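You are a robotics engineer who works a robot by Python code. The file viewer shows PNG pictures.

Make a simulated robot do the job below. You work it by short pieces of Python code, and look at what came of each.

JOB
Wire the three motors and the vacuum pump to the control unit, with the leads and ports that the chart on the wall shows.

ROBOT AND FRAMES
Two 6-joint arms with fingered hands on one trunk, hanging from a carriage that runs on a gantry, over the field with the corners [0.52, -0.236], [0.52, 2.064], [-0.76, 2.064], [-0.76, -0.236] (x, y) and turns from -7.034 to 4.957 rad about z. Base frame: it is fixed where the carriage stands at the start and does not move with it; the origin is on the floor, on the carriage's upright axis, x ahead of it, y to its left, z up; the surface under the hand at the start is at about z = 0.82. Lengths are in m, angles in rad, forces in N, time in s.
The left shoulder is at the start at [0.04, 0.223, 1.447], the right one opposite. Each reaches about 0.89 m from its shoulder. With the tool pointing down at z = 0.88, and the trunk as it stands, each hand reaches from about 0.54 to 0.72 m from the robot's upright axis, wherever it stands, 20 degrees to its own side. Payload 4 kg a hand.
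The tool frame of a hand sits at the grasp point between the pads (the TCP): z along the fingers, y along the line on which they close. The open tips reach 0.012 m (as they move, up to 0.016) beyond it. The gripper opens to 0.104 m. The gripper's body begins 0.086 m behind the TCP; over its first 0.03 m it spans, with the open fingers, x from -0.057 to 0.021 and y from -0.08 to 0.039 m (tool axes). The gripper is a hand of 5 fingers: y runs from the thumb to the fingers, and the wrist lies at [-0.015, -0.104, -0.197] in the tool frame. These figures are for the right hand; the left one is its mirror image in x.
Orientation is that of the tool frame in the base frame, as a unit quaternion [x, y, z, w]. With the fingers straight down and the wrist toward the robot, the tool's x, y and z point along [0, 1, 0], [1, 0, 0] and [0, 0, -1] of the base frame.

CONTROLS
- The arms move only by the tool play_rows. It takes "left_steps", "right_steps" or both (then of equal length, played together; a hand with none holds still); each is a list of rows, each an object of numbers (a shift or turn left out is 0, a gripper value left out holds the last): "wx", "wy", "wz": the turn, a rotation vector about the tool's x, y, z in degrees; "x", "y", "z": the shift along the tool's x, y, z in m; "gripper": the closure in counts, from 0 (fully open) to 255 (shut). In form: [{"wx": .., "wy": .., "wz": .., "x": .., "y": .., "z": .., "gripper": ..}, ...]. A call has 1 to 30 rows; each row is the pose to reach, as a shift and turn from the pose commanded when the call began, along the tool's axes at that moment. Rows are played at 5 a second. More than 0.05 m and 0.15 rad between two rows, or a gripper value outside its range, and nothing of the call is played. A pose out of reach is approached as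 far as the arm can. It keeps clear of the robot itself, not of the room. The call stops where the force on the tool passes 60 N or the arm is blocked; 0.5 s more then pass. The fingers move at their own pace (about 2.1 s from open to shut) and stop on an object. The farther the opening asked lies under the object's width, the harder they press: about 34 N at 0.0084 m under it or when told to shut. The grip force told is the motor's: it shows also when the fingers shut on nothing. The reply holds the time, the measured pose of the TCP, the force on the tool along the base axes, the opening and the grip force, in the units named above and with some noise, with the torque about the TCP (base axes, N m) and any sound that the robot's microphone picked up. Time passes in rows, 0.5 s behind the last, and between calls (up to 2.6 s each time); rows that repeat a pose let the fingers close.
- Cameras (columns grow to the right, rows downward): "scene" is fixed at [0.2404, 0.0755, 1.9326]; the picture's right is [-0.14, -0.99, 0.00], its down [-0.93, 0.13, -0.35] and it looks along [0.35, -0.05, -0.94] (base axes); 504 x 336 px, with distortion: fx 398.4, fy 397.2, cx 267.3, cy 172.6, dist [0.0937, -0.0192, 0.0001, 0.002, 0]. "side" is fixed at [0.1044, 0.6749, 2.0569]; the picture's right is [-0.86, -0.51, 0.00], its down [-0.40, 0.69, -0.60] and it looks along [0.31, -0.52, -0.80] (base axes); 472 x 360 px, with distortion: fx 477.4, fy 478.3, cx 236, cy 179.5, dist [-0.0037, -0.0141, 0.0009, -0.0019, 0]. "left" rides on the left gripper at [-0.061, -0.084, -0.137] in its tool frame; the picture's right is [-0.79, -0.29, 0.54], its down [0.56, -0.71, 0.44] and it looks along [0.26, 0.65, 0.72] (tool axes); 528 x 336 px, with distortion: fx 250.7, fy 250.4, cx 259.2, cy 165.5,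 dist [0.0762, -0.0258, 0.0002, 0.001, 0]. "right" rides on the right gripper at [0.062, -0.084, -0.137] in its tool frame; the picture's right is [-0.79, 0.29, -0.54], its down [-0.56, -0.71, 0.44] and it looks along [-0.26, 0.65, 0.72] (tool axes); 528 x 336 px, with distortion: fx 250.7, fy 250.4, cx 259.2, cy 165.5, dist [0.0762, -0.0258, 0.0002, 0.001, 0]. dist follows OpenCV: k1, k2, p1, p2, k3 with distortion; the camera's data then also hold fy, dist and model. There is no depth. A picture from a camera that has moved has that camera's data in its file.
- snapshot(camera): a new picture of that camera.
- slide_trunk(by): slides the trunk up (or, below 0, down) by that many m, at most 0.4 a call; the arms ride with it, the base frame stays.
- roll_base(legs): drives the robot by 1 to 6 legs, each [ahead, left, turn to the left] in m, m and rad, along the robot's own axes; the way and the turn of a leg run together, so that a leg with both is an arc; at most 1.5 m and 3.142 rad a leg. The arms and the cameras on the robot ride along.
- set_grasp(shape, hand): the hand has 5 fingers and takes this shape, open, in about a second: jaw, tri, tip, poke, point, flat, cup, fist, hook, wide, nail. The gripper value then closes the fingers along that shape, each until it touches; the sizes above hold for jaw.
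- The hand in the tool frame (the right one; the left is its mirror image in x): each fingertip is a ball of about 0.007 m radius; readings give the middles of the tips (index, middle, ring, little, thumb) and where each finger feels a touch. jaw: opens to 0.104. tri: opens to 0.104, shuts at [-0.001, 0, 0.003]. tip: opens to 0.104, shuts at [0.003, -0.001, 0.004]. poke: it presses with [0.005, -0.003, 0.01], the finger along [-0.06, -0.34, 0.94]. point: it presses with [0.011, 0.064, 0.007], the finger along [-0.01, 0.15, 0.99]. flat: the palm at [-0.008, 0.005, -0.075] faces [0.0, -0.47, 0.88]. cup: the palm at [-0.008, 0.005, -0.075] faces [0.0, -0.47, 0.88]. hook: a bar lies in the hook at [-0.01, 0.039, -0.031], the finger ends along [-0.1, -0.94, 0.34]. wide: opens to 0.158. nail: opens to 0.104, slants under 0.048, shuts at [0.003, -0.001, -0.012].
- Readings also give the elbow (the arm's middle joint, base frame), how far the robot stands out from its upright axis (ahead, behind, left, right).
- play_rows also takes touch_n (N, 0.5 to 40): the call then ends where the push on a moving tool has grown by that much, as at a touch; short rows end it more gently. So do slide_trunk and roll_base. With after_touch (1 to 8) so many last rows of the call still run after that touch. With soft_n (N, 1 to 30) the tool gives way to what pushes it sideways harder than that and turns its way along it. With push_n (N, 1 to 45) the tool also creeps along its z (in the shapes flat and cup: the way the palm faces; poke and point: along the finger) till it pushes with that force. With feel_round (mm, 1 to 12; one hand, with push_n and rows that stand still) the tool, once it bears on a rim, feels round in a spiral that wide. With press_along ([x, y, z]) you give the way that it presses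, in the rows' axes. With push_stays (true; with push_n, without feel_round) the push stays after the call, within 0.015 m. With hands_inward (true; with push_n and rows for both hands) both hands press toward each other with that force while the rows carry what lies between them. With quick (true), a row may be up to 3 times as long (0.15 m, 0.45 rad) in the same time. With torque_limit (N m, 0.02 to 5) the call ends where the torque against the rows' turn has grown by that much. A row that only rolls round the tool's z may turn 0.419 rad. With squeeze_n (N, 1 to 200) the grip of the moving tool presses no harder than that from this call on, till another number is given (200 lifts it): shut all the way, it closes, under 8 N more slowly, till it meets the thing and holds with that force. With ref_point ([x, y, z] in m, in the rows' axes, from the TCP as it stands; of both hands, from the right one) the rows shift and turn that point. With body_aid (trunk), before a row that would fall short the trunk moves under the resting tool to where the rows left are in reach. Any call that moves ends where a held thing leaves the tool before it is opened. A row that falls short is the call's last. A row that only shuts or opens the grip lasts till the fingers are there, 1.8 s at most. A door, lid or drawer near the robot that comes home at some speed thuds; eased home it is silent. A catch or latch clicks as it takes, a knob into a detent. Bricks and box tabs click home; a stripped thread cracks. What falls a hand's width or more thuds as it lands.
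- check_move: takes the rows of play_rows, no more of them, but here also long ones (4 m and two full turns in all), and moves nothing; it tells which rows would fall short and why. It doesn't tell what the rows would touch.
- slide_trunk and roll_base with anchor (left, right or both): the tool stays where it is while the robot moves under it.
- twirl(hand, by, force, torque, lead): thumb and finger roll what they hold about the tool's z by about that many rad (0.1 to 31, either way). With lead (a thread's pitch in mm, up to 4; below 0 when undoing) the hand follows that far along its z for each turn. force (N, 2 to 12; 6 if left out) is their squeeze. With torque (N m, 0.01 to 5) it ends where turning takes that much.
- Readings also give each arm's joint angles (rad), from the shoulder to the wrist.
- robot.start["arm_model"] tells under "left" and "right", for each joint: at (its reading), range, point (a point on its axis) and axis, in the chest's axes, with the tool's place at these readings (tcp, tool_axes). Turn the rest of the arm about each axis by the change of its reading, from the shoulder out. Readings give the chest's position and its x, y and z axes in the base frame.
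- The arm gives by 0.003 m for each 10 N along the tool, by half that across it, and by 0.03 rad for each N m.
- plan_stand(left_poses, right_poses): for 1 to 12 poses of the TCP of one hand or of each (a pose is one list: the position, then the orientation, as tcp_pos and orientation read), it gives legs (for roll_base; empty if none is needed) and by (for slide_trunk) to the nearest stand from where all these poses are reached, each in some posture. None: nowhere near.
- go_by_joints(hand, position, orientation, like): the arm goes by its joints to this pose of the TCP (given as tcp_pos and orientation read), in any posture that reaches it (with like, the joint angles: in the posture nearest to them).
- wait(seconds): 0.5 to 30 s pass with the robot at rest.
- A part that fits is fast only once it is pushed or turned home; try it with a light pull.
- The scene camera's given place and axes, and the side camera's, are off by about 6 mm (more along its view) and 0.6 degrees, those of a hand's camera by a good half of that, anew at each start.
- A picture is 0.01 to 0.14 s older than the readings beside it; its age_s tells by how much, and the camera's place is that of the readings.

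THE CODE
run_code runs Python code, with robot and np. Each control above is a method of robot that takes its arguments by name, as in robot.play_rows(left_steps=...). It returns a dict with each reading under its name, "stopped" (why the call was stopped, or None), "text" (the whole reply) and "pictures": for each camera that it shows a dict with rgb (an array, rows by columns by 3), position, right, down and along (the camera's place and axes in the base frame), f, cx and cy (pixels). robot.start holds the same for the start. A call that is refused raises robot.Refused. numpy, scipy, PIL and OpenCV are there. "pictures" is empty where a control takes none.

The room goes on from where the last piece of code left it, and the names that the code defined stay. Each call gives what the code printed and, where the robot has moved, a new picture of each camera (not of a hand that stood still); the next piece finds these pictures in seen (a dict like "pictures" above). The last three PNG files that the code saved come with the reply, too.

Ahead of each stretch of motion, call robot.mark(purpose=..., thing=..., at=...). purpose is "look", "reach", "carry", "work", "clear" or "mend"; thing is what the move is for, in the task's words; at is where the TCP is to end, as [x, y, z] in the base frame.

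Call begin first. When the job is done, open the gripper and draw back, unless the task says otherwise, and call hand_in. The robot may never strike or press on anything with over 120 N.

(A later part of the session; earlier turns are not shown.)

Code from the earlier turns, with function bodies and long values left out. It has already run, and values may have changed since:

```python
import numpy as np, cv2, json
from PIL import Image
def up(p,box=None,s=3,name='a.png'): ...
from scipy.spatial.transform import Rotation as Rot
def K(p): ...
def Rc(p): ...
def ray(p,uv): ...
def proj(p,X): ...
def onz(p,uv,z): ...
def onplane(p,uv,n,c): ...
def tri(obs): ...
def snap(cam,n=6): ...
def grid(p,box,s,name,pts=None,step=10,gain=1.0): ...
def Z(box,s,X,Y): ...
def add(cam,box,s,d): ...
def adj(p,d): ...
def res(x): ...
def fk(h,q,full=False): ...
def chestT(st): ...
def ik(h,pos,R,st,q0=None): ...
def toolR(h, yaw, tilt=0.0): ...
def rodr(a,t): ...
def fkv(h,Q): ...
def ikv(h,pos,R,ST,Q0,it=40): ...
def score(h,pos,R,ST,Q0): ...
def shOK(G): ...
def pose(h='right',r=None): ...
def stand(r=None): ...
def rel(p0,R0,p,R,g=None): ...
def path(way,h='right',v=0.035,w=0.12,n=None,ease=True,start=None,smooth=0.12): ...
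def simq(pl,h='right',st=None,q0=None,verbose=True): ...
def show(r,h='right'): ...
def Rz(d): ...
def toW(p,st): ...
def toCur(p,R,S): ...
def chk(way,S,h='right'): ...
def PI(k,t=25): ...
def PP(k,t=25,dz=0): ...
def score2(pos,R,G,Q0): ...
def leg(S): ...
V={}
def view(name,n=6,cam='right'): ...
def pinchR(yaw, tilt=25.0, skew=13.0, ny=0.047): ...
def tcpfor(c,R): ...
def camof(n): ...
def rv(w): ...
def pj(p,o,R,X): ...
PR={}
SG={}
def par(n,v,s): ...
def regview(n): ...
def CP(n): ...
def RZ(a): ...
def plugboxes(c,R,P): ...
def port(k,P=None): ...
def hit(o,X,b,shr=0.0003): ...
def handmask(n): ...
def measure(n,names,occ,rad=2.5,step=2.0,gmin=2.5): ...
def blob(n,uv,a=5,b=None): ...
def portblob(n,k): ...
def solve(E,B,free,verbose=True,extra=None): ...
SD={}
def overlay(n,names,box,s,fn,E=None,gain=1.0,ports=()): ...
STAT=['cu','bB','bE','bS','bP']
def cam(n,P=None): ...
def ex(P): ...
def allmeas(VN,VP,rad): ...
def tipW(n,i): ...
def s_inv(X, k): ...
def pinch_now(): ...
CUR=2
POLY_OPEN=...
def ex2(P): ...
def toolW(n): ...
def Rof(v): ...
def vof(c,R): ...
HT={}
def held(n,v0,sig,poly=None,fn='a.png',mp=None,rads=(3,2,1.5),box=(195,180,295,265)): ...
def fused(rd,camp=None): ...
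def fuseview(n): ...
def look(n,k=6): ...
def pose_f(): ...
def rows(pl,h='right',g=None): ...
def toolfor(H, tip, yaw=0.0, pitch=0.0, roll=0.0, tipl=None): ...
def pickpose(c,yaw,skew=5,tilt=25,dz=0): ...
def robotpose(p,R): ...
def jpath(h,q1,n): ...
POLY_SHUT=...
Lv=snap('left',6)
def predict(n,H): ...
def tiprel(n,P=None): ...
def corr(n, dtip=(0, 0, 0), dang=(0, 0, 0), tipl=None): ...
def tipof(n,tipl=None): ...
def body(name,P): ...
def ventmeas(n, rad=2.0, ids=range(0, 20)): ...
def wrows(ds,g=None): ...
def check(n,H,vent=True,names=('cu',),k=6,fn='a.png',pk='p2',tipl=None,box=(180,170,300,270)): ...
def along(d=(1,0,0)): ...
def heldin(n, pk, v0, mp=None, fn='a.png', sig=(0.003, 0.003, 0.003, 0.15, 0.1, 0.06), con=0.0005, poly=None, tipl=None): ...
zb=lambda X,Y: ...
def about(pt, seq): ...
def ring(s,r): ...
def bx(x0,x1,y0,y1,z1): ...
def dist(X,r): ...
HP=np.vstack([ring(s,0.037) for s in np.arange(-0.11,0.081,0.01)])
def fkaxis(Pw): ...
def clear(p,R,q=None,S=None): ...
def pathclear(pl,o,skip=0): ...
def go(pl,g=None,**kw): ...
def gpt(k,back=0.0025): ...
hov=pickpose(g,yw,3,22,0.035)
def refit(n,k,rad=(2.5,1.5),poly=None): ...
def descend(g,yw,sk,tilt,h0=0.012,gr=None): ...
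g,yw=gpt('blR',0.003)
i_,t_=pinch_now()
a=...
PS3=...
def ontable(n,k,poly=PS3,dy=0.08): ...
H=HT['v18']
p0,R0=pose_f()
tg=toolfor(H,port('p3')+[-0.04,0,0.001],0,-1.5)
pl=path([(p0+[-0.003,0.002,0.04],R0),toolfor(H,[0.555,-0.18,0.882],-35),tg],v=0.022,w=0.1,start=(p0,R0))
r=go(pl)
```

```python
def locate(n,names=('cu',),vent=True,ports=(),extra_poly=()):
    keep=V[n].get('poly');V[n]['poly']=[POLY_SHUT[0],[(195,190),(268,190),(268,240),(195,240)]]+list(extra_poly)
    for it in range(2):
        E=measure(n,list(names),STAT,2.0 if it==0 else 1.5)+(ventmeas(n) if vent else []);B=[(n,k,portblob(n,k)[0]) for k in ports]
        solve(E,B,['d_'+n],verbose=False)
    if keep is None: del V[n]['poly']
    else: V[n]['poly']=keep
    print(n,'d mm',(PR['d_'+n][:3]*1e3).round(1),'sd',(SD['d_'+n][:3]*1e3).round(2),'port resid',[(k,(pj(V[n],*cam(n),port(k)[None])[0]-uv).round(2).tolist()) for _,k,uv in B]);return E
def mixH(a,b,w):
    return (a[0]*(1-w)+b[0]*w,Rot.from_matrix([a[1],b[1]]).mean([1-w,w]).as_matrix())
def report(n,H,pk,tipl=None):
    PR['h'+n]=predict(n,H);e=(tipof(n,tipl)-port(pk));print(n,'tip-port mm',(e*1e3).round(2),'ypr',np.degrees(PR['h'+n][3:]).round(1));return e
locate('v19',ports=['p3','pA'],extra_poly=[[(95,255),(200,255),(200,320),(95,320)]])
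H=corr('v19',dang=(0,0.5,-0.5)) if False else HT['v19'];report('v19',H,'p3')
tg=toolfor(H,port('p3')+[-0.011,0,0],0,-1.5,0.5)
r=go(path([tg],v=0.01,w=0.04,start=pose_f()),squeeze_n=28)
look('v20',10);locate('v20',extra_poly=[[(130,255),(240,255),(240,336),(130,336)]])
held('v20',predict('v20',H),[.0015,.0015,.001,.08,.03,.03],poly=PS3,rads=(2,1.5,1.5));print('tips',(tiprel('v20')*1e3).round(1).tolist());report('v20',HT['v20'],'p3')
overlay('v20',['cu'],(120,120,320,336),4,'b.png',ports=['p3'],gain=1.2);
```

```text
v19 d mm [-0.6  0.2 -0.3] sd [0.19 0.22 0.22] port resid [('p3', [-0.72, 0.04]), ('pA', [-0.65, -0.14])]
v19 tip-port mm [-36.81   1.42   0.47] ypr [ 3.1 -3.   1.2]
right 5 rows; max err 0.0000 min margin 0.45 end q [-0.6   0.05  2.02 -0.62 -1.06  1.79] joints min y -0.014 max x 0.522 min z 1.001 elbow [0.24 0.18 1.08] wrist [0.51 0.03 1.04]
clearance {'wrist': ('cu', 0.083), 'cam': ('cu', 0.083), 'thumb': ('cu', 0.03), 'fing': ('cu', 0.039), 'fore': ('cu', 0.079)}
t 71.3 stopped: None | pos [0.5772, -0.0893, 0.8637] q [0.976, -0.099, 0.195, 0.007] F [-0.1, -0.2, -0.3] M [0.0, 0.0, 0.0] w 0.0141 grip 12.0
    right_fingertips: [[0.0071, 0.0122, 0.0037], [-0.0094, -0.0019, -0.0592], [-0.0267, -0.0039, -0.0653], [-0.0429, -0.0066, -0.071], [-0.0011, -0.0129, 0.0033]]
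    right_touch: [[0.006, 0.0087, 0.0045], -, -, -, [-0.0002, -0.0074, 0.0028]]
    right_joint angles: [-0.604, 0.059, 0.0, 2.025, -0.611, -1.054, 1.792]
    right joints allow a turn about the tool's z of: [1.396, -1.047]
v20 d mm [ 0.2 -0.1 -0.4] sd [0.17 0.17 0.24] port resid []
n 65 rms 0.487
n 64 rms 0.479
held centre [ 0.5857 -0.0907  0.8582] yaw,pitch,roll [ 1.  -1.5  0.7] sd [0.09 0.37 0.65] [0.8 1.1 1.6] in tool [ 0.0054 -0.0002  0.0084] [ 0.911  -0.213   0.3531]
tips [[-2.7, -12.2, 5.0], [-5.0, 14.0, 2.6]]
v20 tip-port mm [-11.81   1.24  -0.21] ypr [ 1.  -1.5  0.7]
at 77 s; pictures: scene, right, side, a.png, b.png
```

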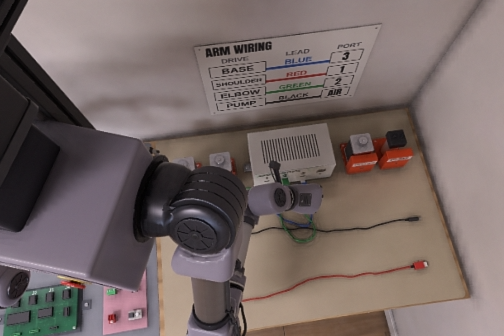

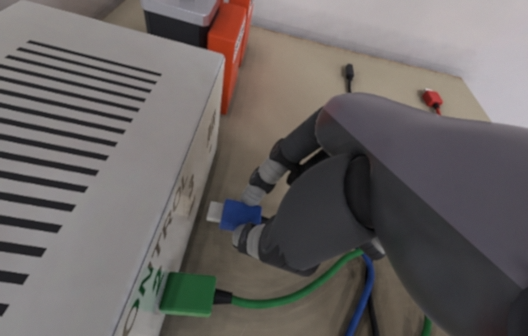

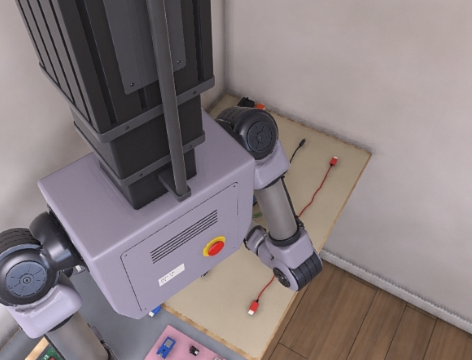

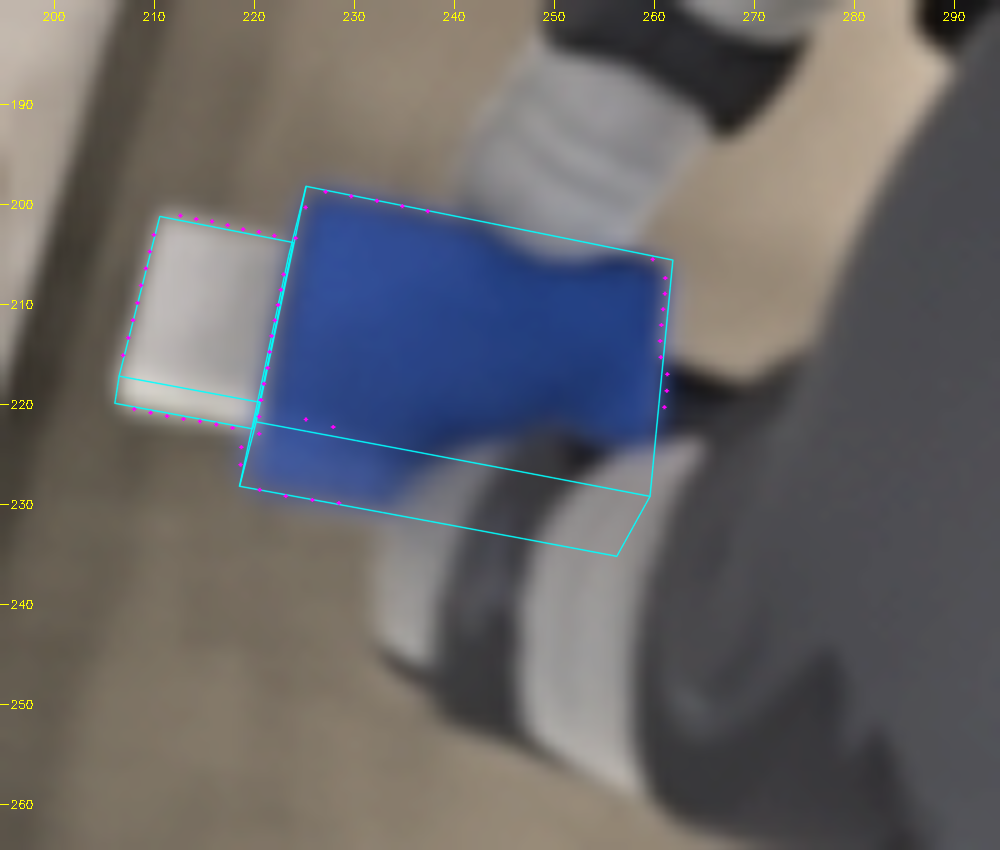

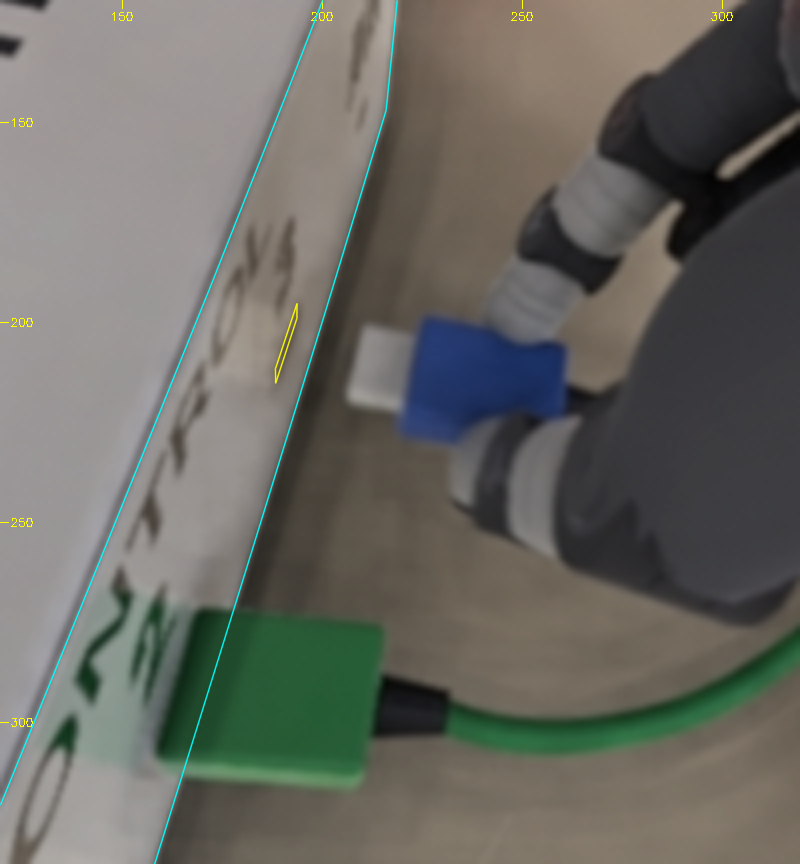

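```python
par('hG2',[*(port('p2')+[-0.014,0,0]),0,0,0],[.003,.002,.002,.05,.05,.05])
for rad in (3,2,1.5):
    E=[]
    for n in ('v19','v20'):
        keep=V[n]['poly'];V[n]['poly']=PS3;E+=measure(n,['hG2'],['hG2'],rad,step=2);V[n]['poly']=keep
    solve(E,[],['hG2'],verbose=False)
v=PR['hG2'];d=Rof(v)[:,0];print(v[:3],np.degrees(v[3:]),SD['hG2'][:3]*1e3,'axis at face - port',(v[:3]+d*(port('p2')[0]-v[0])/d[0]-port('p2'))*1e3,'gap',port('p2')[0]-v[0]-PR['plug'][0]/2)
a=overlay('v19',['hG2'],(90,245,190,320),7,None,E,gain=1.4);b=overlay('v20',['hG2'],(140,255,240,330),7,None,E,gain=1.4);Image.fromarray(np.hstack([a,b])).save('a.png')
```

```text
[ 0.606  -0.0403  0.8584] [ 3.3762 -1.8054  1.4268] [0.1178 0.0606 0.3421] axis at face - port [0.     0.0379 0.0883] gap 0.0005747846159786987
at 77 s; pictures: a.png
```

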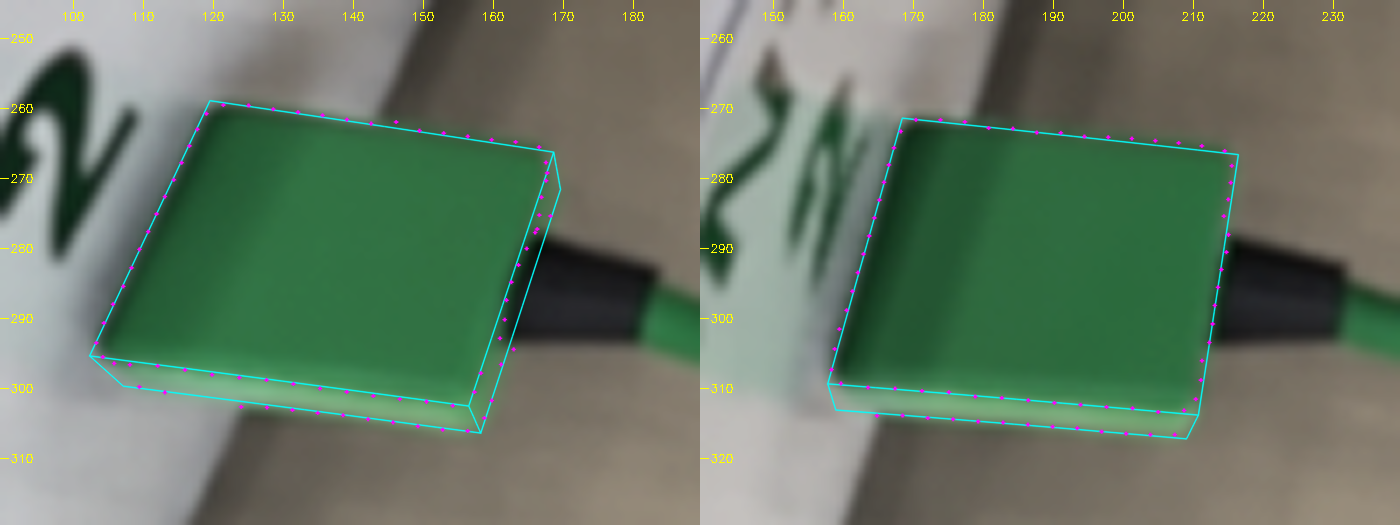

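```python
def feed(n,H,pk,bias=(0,0,0),ang=(0,-1.5,0),touch=4,depth=0.011,tipl=None):
    e=report(n,H,pk,tipl);a=np.array(ang)-np.degrees(PR['h'+n][3:]);a[2]*=0.5;tip=tipof(n,tipl)
    xs=list(np.arange(e[0]+0.002,-0.003,0.002))+list(np.arange(-0.0025,depth+1e-6,0.001));seq=[]
    for i,x in enumerate(xs):
        t=min(1,(i+1)/2);seq.append((x-e[0],(bias[1]-e[1])*t,(bias[2]-e[2])*t,*(a*t)))
    return show(robot.play_rows(right_steps=about(tip,seq),touch_n=touch))
robot.mark(purpose="work",thing="blue lead's right plug into port 3",at=toolfor(HT['v20'],port('p3')+[0.009,0,0])[0].round(4).tolist())
r=feed('v20',HT['v20'],'p3',bias=(0,-0.0002,0.0001))
check('v21',HT['v20'],pk='p3')
```

```text
v20 tip-port mm [-11.81   1.24  -0.21] ypr [ 1.  -1.5  0.7]
t 79.9 stopped: stopped in row 14 (right hand): the force on the tool changed by as much as was asked; the commanded pose now lies on the row's line, as far along as the tool got | pos [0.5917, -0.0924, 0.8644] q [0.975, -0.107, 0.194, 0.012] F [-1.0, -1.6, -0.9] M [-0.02, 0.02, -0.07] w 0.0121 grip 28.0
    right_fingertips: [[0.007, 0.0128, 0.0032], [-0.0094, -0.0019, -0.0592], [-0.0272, -0.0045, -0.0659], [-0.0429, -0.0066, -0.071], [-0.0022, -0.012, 0.0021]]
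    right_touch: [[0.0045, 0.0086, 0.0035], -, -, -, [-0.0018, -0.0078, 0.0017]]
    right_joint angles: [-0.55, 0.026, 0.0, 1.997, -0.639, -1.079, 1.778]
    right joints allow a turn about the tool's z of: [1.396, -1.047]
    stopped in row 14 (right hand): the force on the tool changed by as much as was asked; the commanded pose now lies on the row's line, as far along as the tool got
v21 d [ 0.1 -0.1  0.3] tip-port mm (if unmoved in the pinch) [ 3.06 -1.87  0.15] [-0.1 -1.5  0.1]
at 80 s; pictures: scene, right, side, a.png
```

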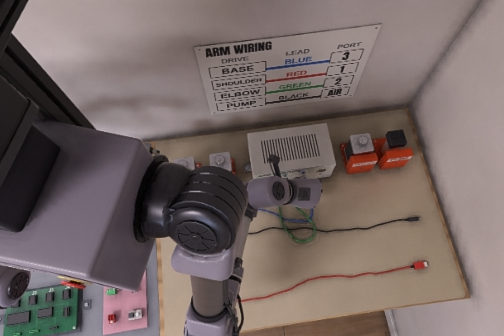

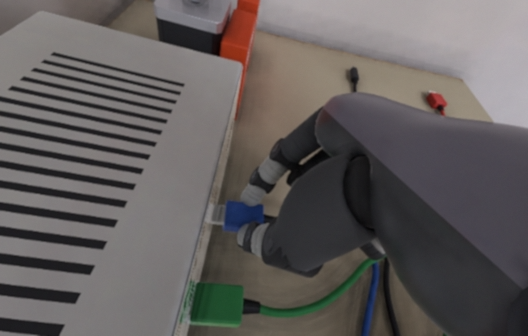

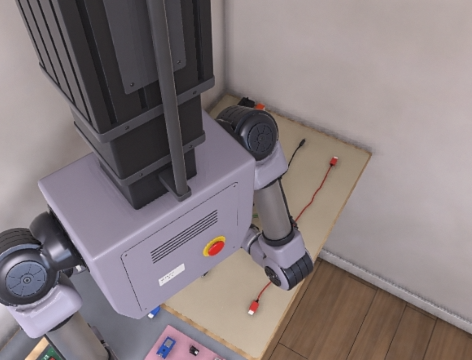

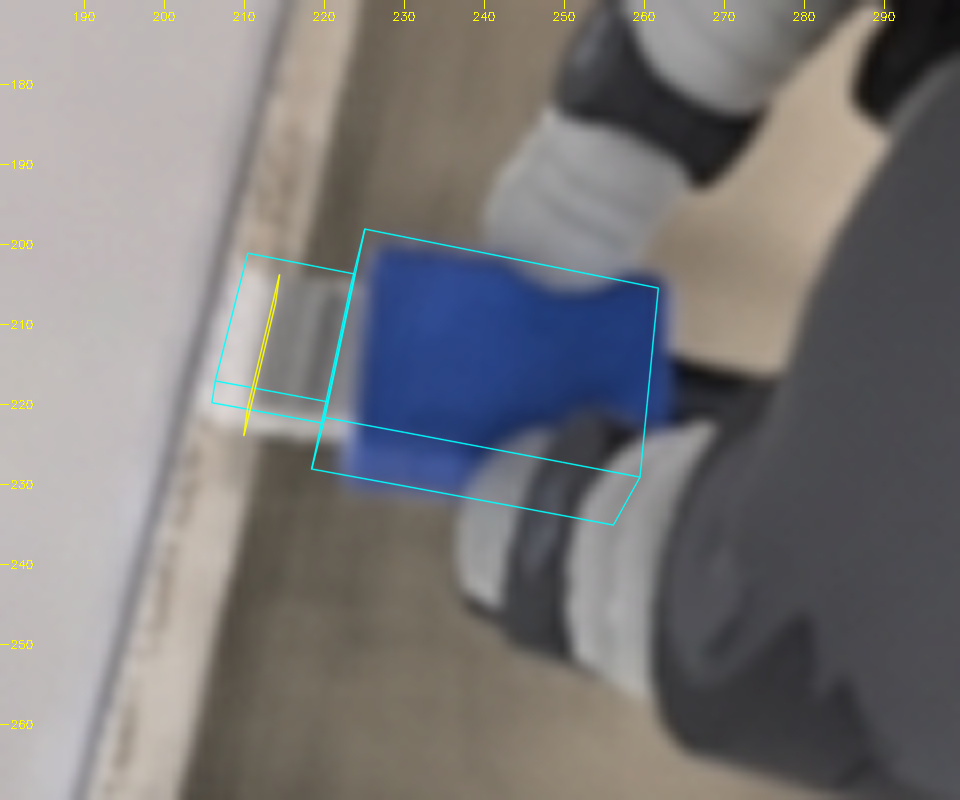

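```python
PS4=[[(237,197),(244,178),(252,160),(330,88),(528,110),(528,336),(400,336),(370,275),(310,298),(240,258),(232,244),(234,231),(241,222),(252,218),(261,220),(273,213),(278,205),(278,190),(263,197),(258,208),(242,207)]]
zb=lambda X,Y:Z((180,170),8,X,Y)
mp=[('h',(-1,-1,1),zb(668,273)),('h',(1,-1,1),zb(372,244)),('h',(1,1,-1),zb(345,492))]
v0=PR['hv21'].copy()
for con in (0.003,0.0004):
    heldin('v21','p3',v0,mp=mp,poly=PS4,con=con,sig=(.003,.003,.001,.15,.06,.04))
print('tips',(tiprel('v21')*1e3).round(1).tolist())
```

```text
v21 depth mm 1.4 miss at face [0.3 0.8] yaw,pitch,roll [ 5.7 -3.6 -2.4] sd [0.8 1.6 1.7] in tool [0.004  0.     0.0079]
v21 depth mm 0.9 miss at face [-0.2 -0.2] yaw,pitch,roll [ 3.7  0.9 -2.4] sd [1.1 1.7 1.7] in tool [ 0.0036 -0.0001  0.0071]
tips [[-2.1, -13.1, 4.1], [-3.8, 13.3, 3.1]]
at 80 s; pictures: a.png
```

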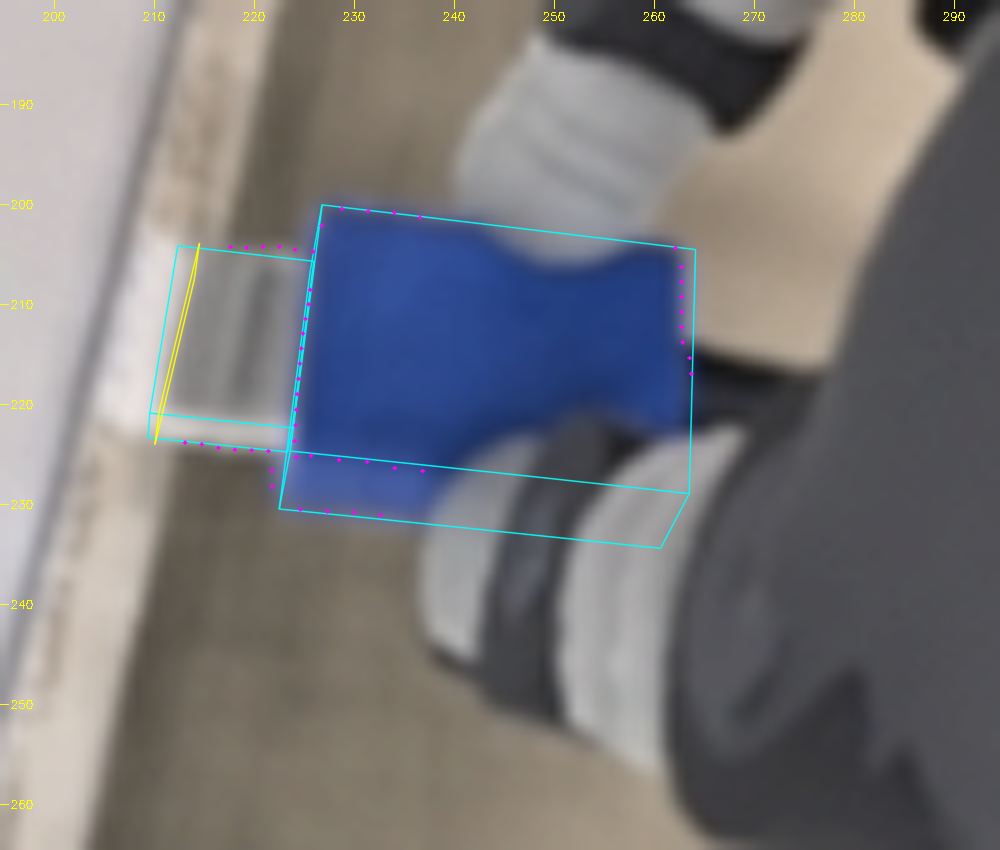

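```python
seq=[(0,0,0,-6*t,-1.5*t,0.8*t) for t in (0.2,0.5,0.8,1,1,1,1)]
r=show(robot.play_rows(right_steps=about(port('p3')+[0.001,0,0],seq),push_n=7,press_along=along()))
check('v22',HT['v21'],pk='p3')
```

```text
t 81.5 stopped: None | pos [0.5933, -0.0903, 0.8637] q [0.965, -0.161, 0.206, 0.014] F [-7.2, -1.8, -0.3] M [0.0, 0.0, -0.03] w 0.0117 grip 27.7
    right_mean force: [-7.18, -2.25, 0.57]
    right_fingertips: [[0.0065, 0.0133, 0.0044], [-0.0094, -0.0019, -0.0592], [-0.0272, -0.0045, -0.0659], [-0.0429, -0.0066, -0.071], [-0.0022, -0.012, 0.0021]]
    right_touch: [[0.005, 0.0092, 0.0033], -, -, -, [-0.0008, -0.0081, 0.0018]]
    right_joint angles: [-0.529, -0.014, 0.0, 1.984, -0.681, -1.119, 1.866]
    right joints allow a turn about the tool's z of: [1.396, -1.571]
v22 d [-0.2  0.1 -0.1] tip-port mm (if unmoved in the pinch) [ 1.76 -0.09  0.25] [-2.4 -0.7 -1.7]
at 81 s; pictures: scene, right, side, a.png
```

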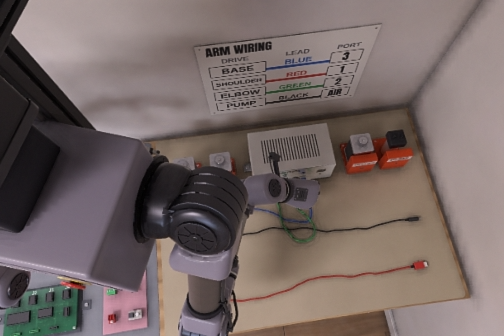

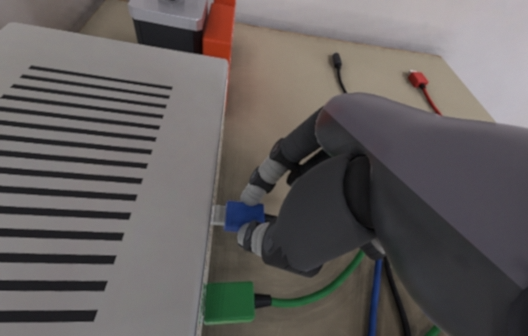

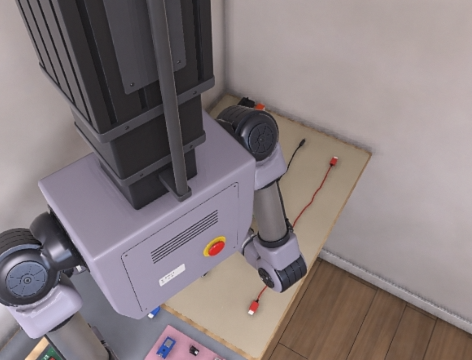

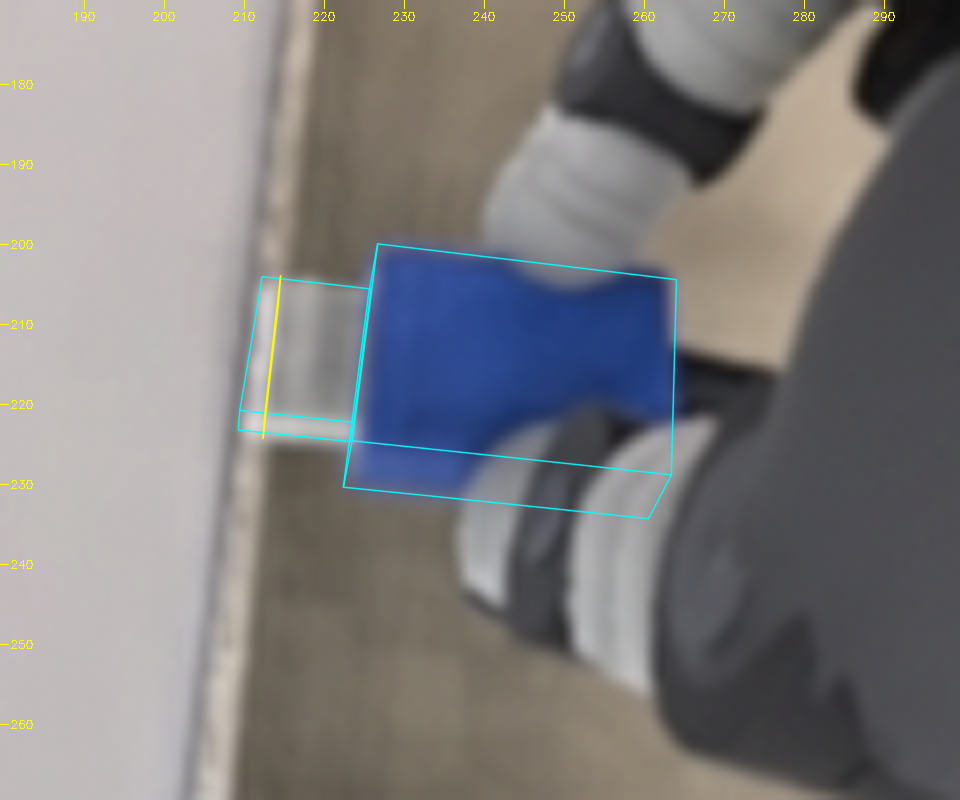

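```python
mp=[('h',(-1,-1,1),zb(667,265)),('h',(1,-1,1),zb(376,249)),('h',(1,1,-1),zb(352,498))]
v0=PR['hv22'].copy()
for con in (0.005,):
    heldin('v22','p3',v0,mp=mp,poly=PS4,con=con,sig=(.003,.003,.001,.15,.05,.04))
print('tips',(tiprel('v22')*1e3).round(1).tolist())
n='v22';par('hG2',PR['hG2'],[.001,.001,.001,.03,.03,.03]);V[n]['poly']=PS4
E=measure(n,['hG2'],['hG2'],2);g0=PR['hG2'].copy();solve(E,[],['hG2']);print((PR['hG2']-g0)[:3]*1e3,np.degrees(PR['hG2'][3:]))
grid(V['v22'],(195,185,280,250),14,'b.png',gain=1.7);
```

```text
v22 depth mm 1.8 miss at face [0.7 1. ] yaw,pitch,roll [ 0.4 -3.8 -2.8] sd [0.9 1.6 1.7] in tool [0.0037 0.0002 0.0074]
tips [[-2.8, -13.2, 3.0], [-3.0, 13.7, 3.8]]
n 59 rms 0.687
[ 0.1299 -0.0712  0.7044] [ 3.6617 -2.0595  2.1578]
at 81 s; pictures: a.png, b.png
```

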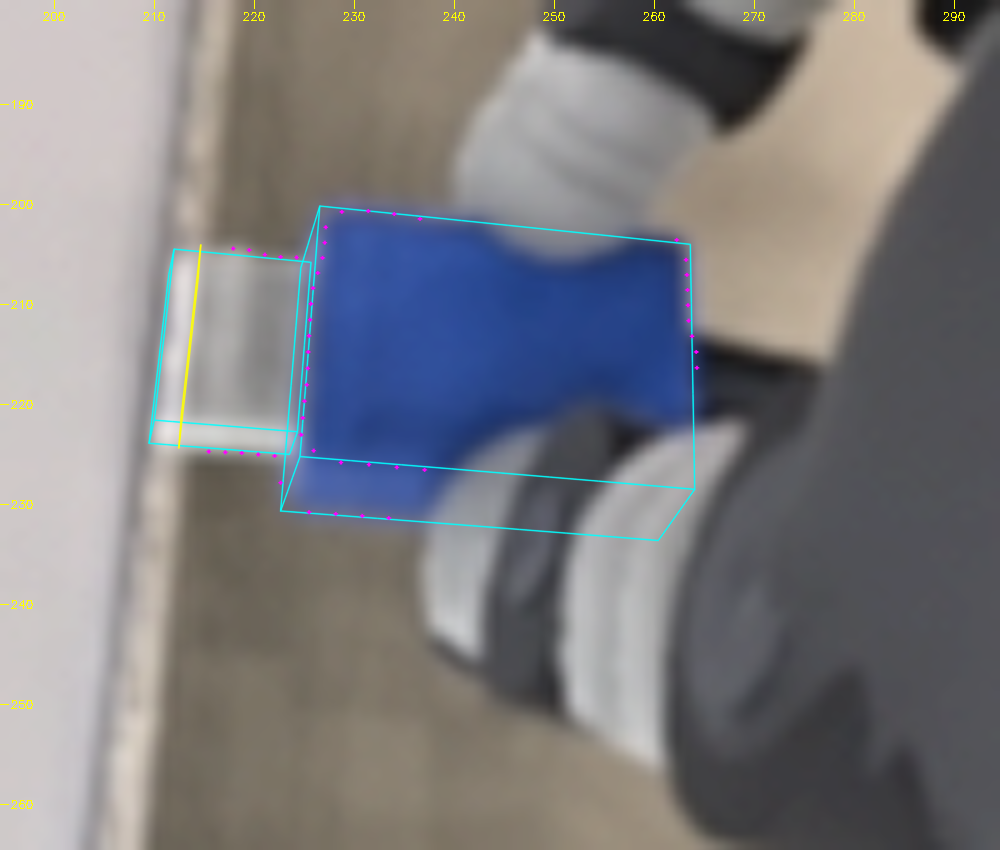

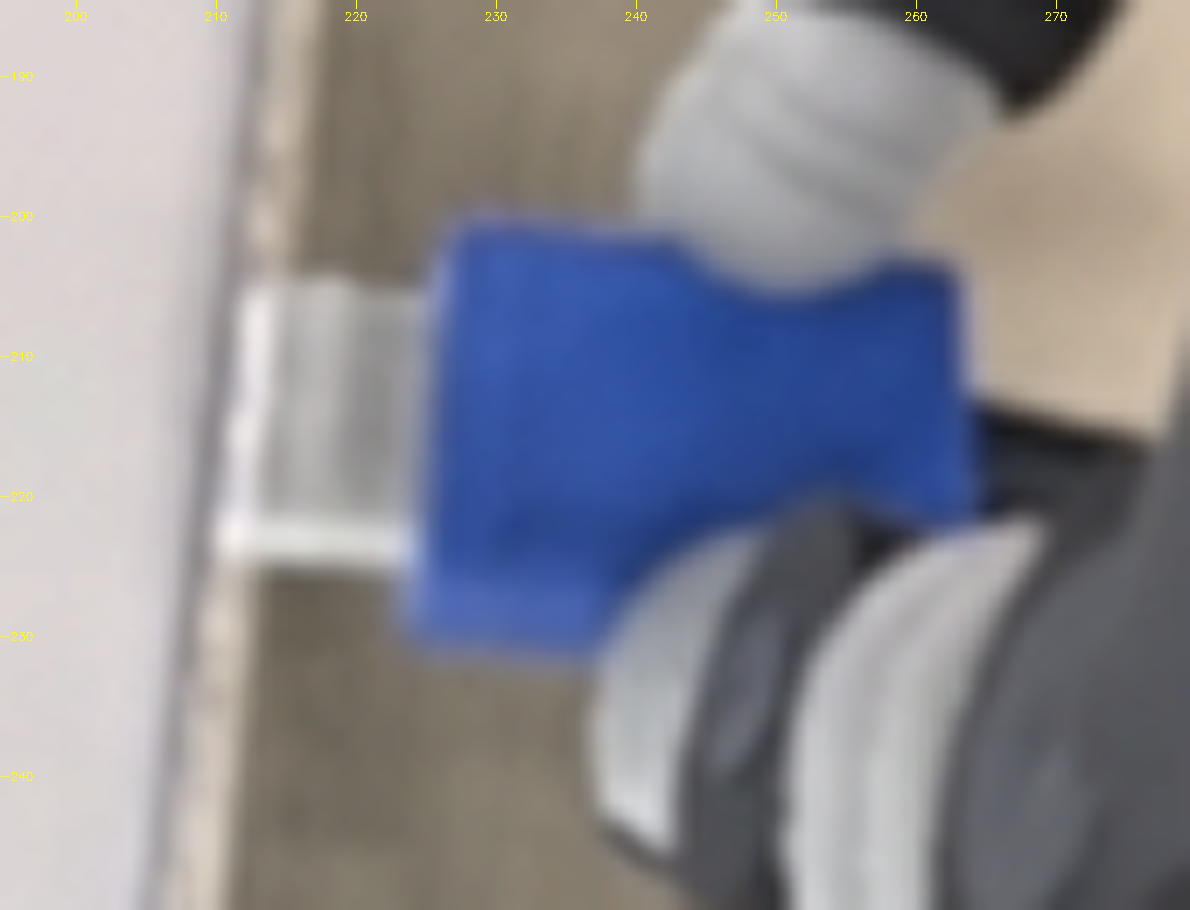

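```python
seq=[(0,-0.0011*t,-0.0006*t,-0.5*t,0,2*t) for t in (0.35,0.7,1,1,1,1,1,1)]
r=show(robot.play_rows(right_steps=about(port('p3')+[0.001,0,0],seq),push_n=13,press_along=along()))
check('v23',HT['v22'],pk='p3')
```

```text
t 83.4 stopped: None | pos [0.5966, -0.0894, 0.8643] q [0.965, -0.165, 0.203, -0.001] F [-10.6, 0.8, 1.7] M [0.06, 0.0, 0.02] w 0.0118 grip 28.0
    right_mean force: [-10.6, -0.63, 1.01]
    right_fingertips: [[0.0071, 0.0131, 0.0022], [-0.0094, -0.0019, -0.0592], [-0.0272, -0.0045, -0.0659], [-0.0429, -0.0066, -0.071], [-0.0016, -0.0116, 0.0024]]
    right_touch: [[0.0056, 0.0089, 0.0025], -, -, -, [0.0005, -0.0087, 0.004]]
    right_joint angles: [-0.511, 0.0, 0.0, 1.995, -0.628, -1.155, 1.843]
    right joints allow a turn about the tool's z of: [1.222, -1.222]
v23 d [-0.7  0.1 -0.7] tip-port mm (if unmoved in the pinch) [4.15 0.63 0.41] [ 0.1 -3.7 -0.9]
at 83 s; pictures: scene, side, a.png
```

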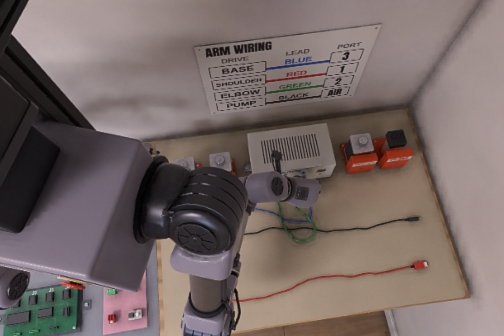

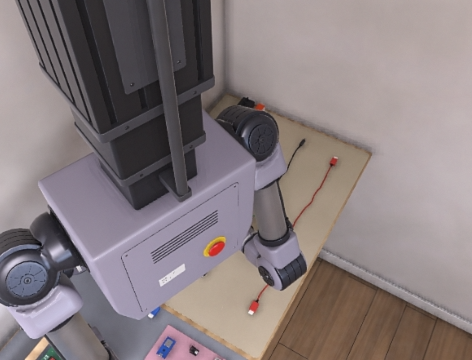

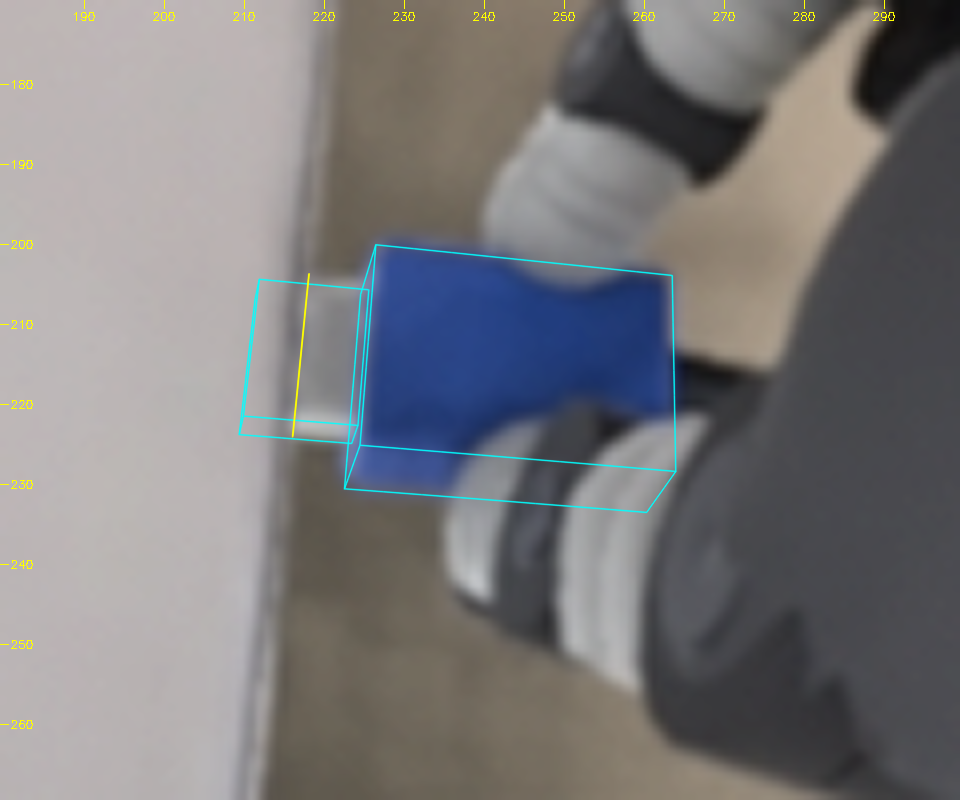

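```python
seq=[(0,0,0,0,1.0*t,0) for t in (0.3,0.6,1,1,1,1,1,1)]
r=show(robot.play_rows(right_steps=about(port('p3')+[0.003,0,0],seq),push_n=16,press_along=along()))
check('v24',HT['v22'],pk='p3')
```

```text
t 85.3 stopped: None | pos [0.6014, -0.0892, 0.8643] q [0.967, -0.166, 0.194, 0.0] F [-13.8, 1.6, 3.8] M [0.03, 0.01, 0.05] w 0.0118 grip 28.4
    right_mean force: [-12.5, 0.9, 2.3]
    right_fingertips: [[0.0071, 0.0131, 0.0022], [-0.0094, -0.0019, -0.0592], [-0.0272, -0.0045, -0.0659], [-0.0429, -0.0066, -0.071], [-0.0002, -0.0115, 0.0038]]
    right_touch: [[0.0062, 0.0083, 0.0034], -, -, -, [0.0013, -0.0084, 0.003]]
    right_joint angles: [-0.489, -0.012, 0.0, 1.988, -0.634, -1.18, 1.819]
    right joints allow a turn about the tool's z of: [1.222, -1.222]
    heard: snap
v24 d [-1.3  0.7 -1.2] tip-port mm (if unmoved in the pinch) [7.88 1.07 0.55] [-0.1 -2.6 -0.7]
at 85 s; pictures: scene, right, side, a.png
```

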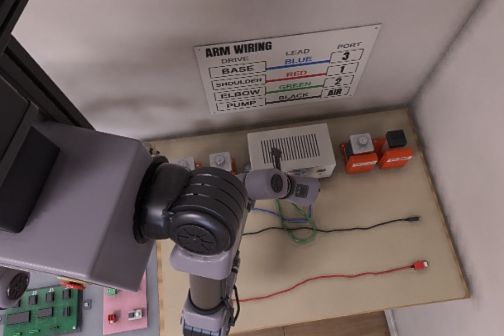

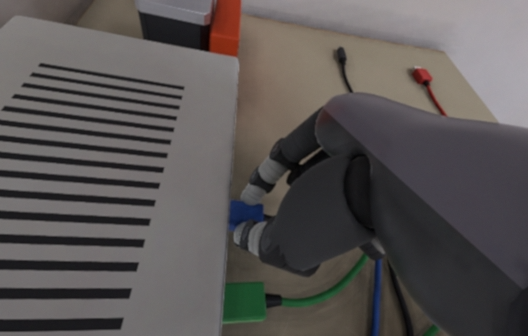

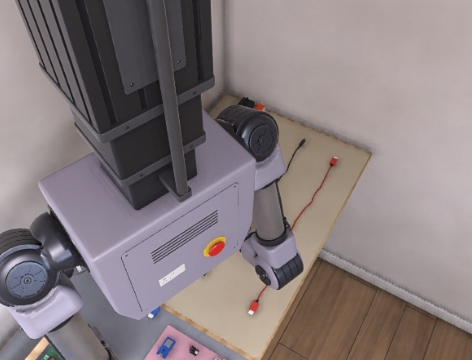

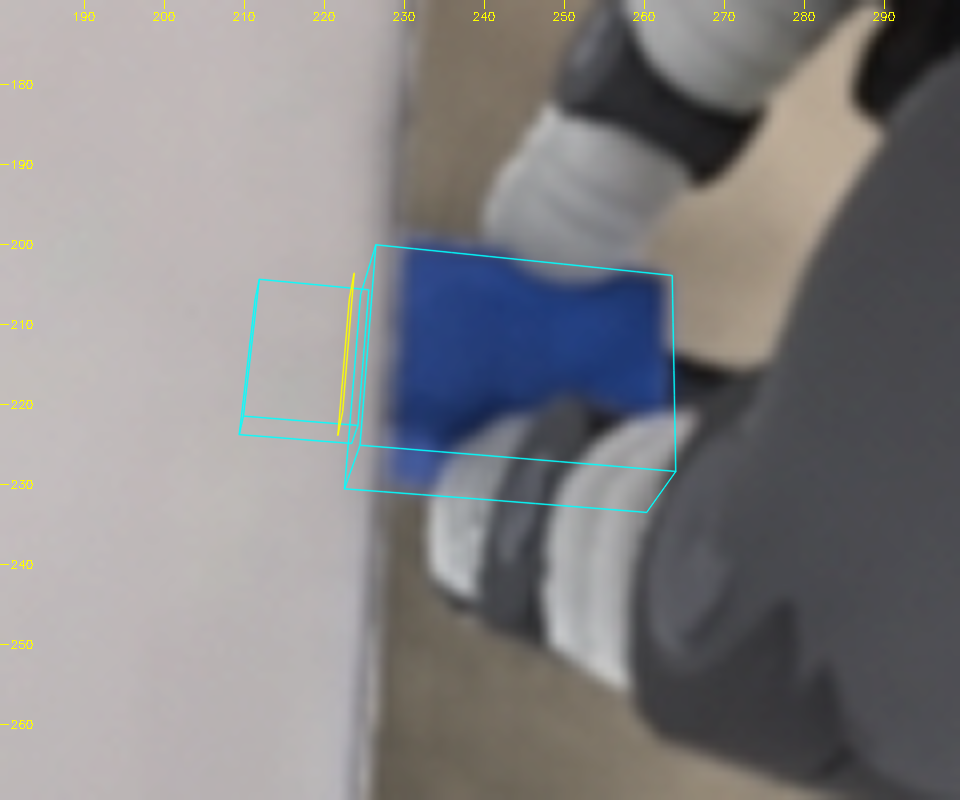

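```python
r=show(robot.play_rows(right_steps=[{} for _ in range(6)],push_n=2.5,press_along=along((-1,0,0))))
check('v25',HT['v22'],pk='p3',fn=None)
a=grid(V['v16'],(110,100,190,160),10,None,gain=1.9);b=grid(V['v17'],(100,72,180,132),10,None,gain=1.9);c=grid(V['v8'],(200,85,280,145),10,None,gain=1.9);d=grid(V['v1'],(125,205,205,265),10,None,gain=1.9)
Image.fromarray(np.vstack([np.hstack([a,b]),np.hstack([c,d])])).save('a.png')
a=grid(V['l4'],(325,0,375,40),14,None,gain=1.5);b=grid(Lv,(355,168,405,208),14,None,gain=1.5);Image.fromarray(np.hstack([a,b])).save('b.png')
```

```text
t 87.0 stopped: None | pos [0.5966, -0.0888, 0.8644] q [0.966, -0.163, 0.2, -0.002] F [3.7, 2.8, -0.9] M [-0.01, 0.03, 0.15] w 0.0116 grip 28.1
    right_mean force: [0.24, 2.44, 0.4]
    right_fingertips: [[0.0073, 0.0119, 0.0028], [-0.0094, -0.0019, -0.0592], [-0.0272, -0.0045, -0.0659], [-0.0429, -0.0066, -0.071], [0.0016, -0.0134, 0.0032]]
    right_touch: [[0.0063, 0.0094, 0.0028], -, -, -, [0.0033, -0.0086, 0.0027]]
    right_joint angles: [-0.513, 0.0, 0.0, 2.0, -0.625, -1.162, 1.831]
    right joints allow a turn about the tool's z of: [1.222, -1.222]
v25 d [ 0.5 -0.2 -0.3] tip-port mm (if unmoved in the pinch) [5.57 1.6  0.67] [ 0.3 -3.3 -0.8]
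at 87 s; pictures: scene, side, a.png, b.png
```

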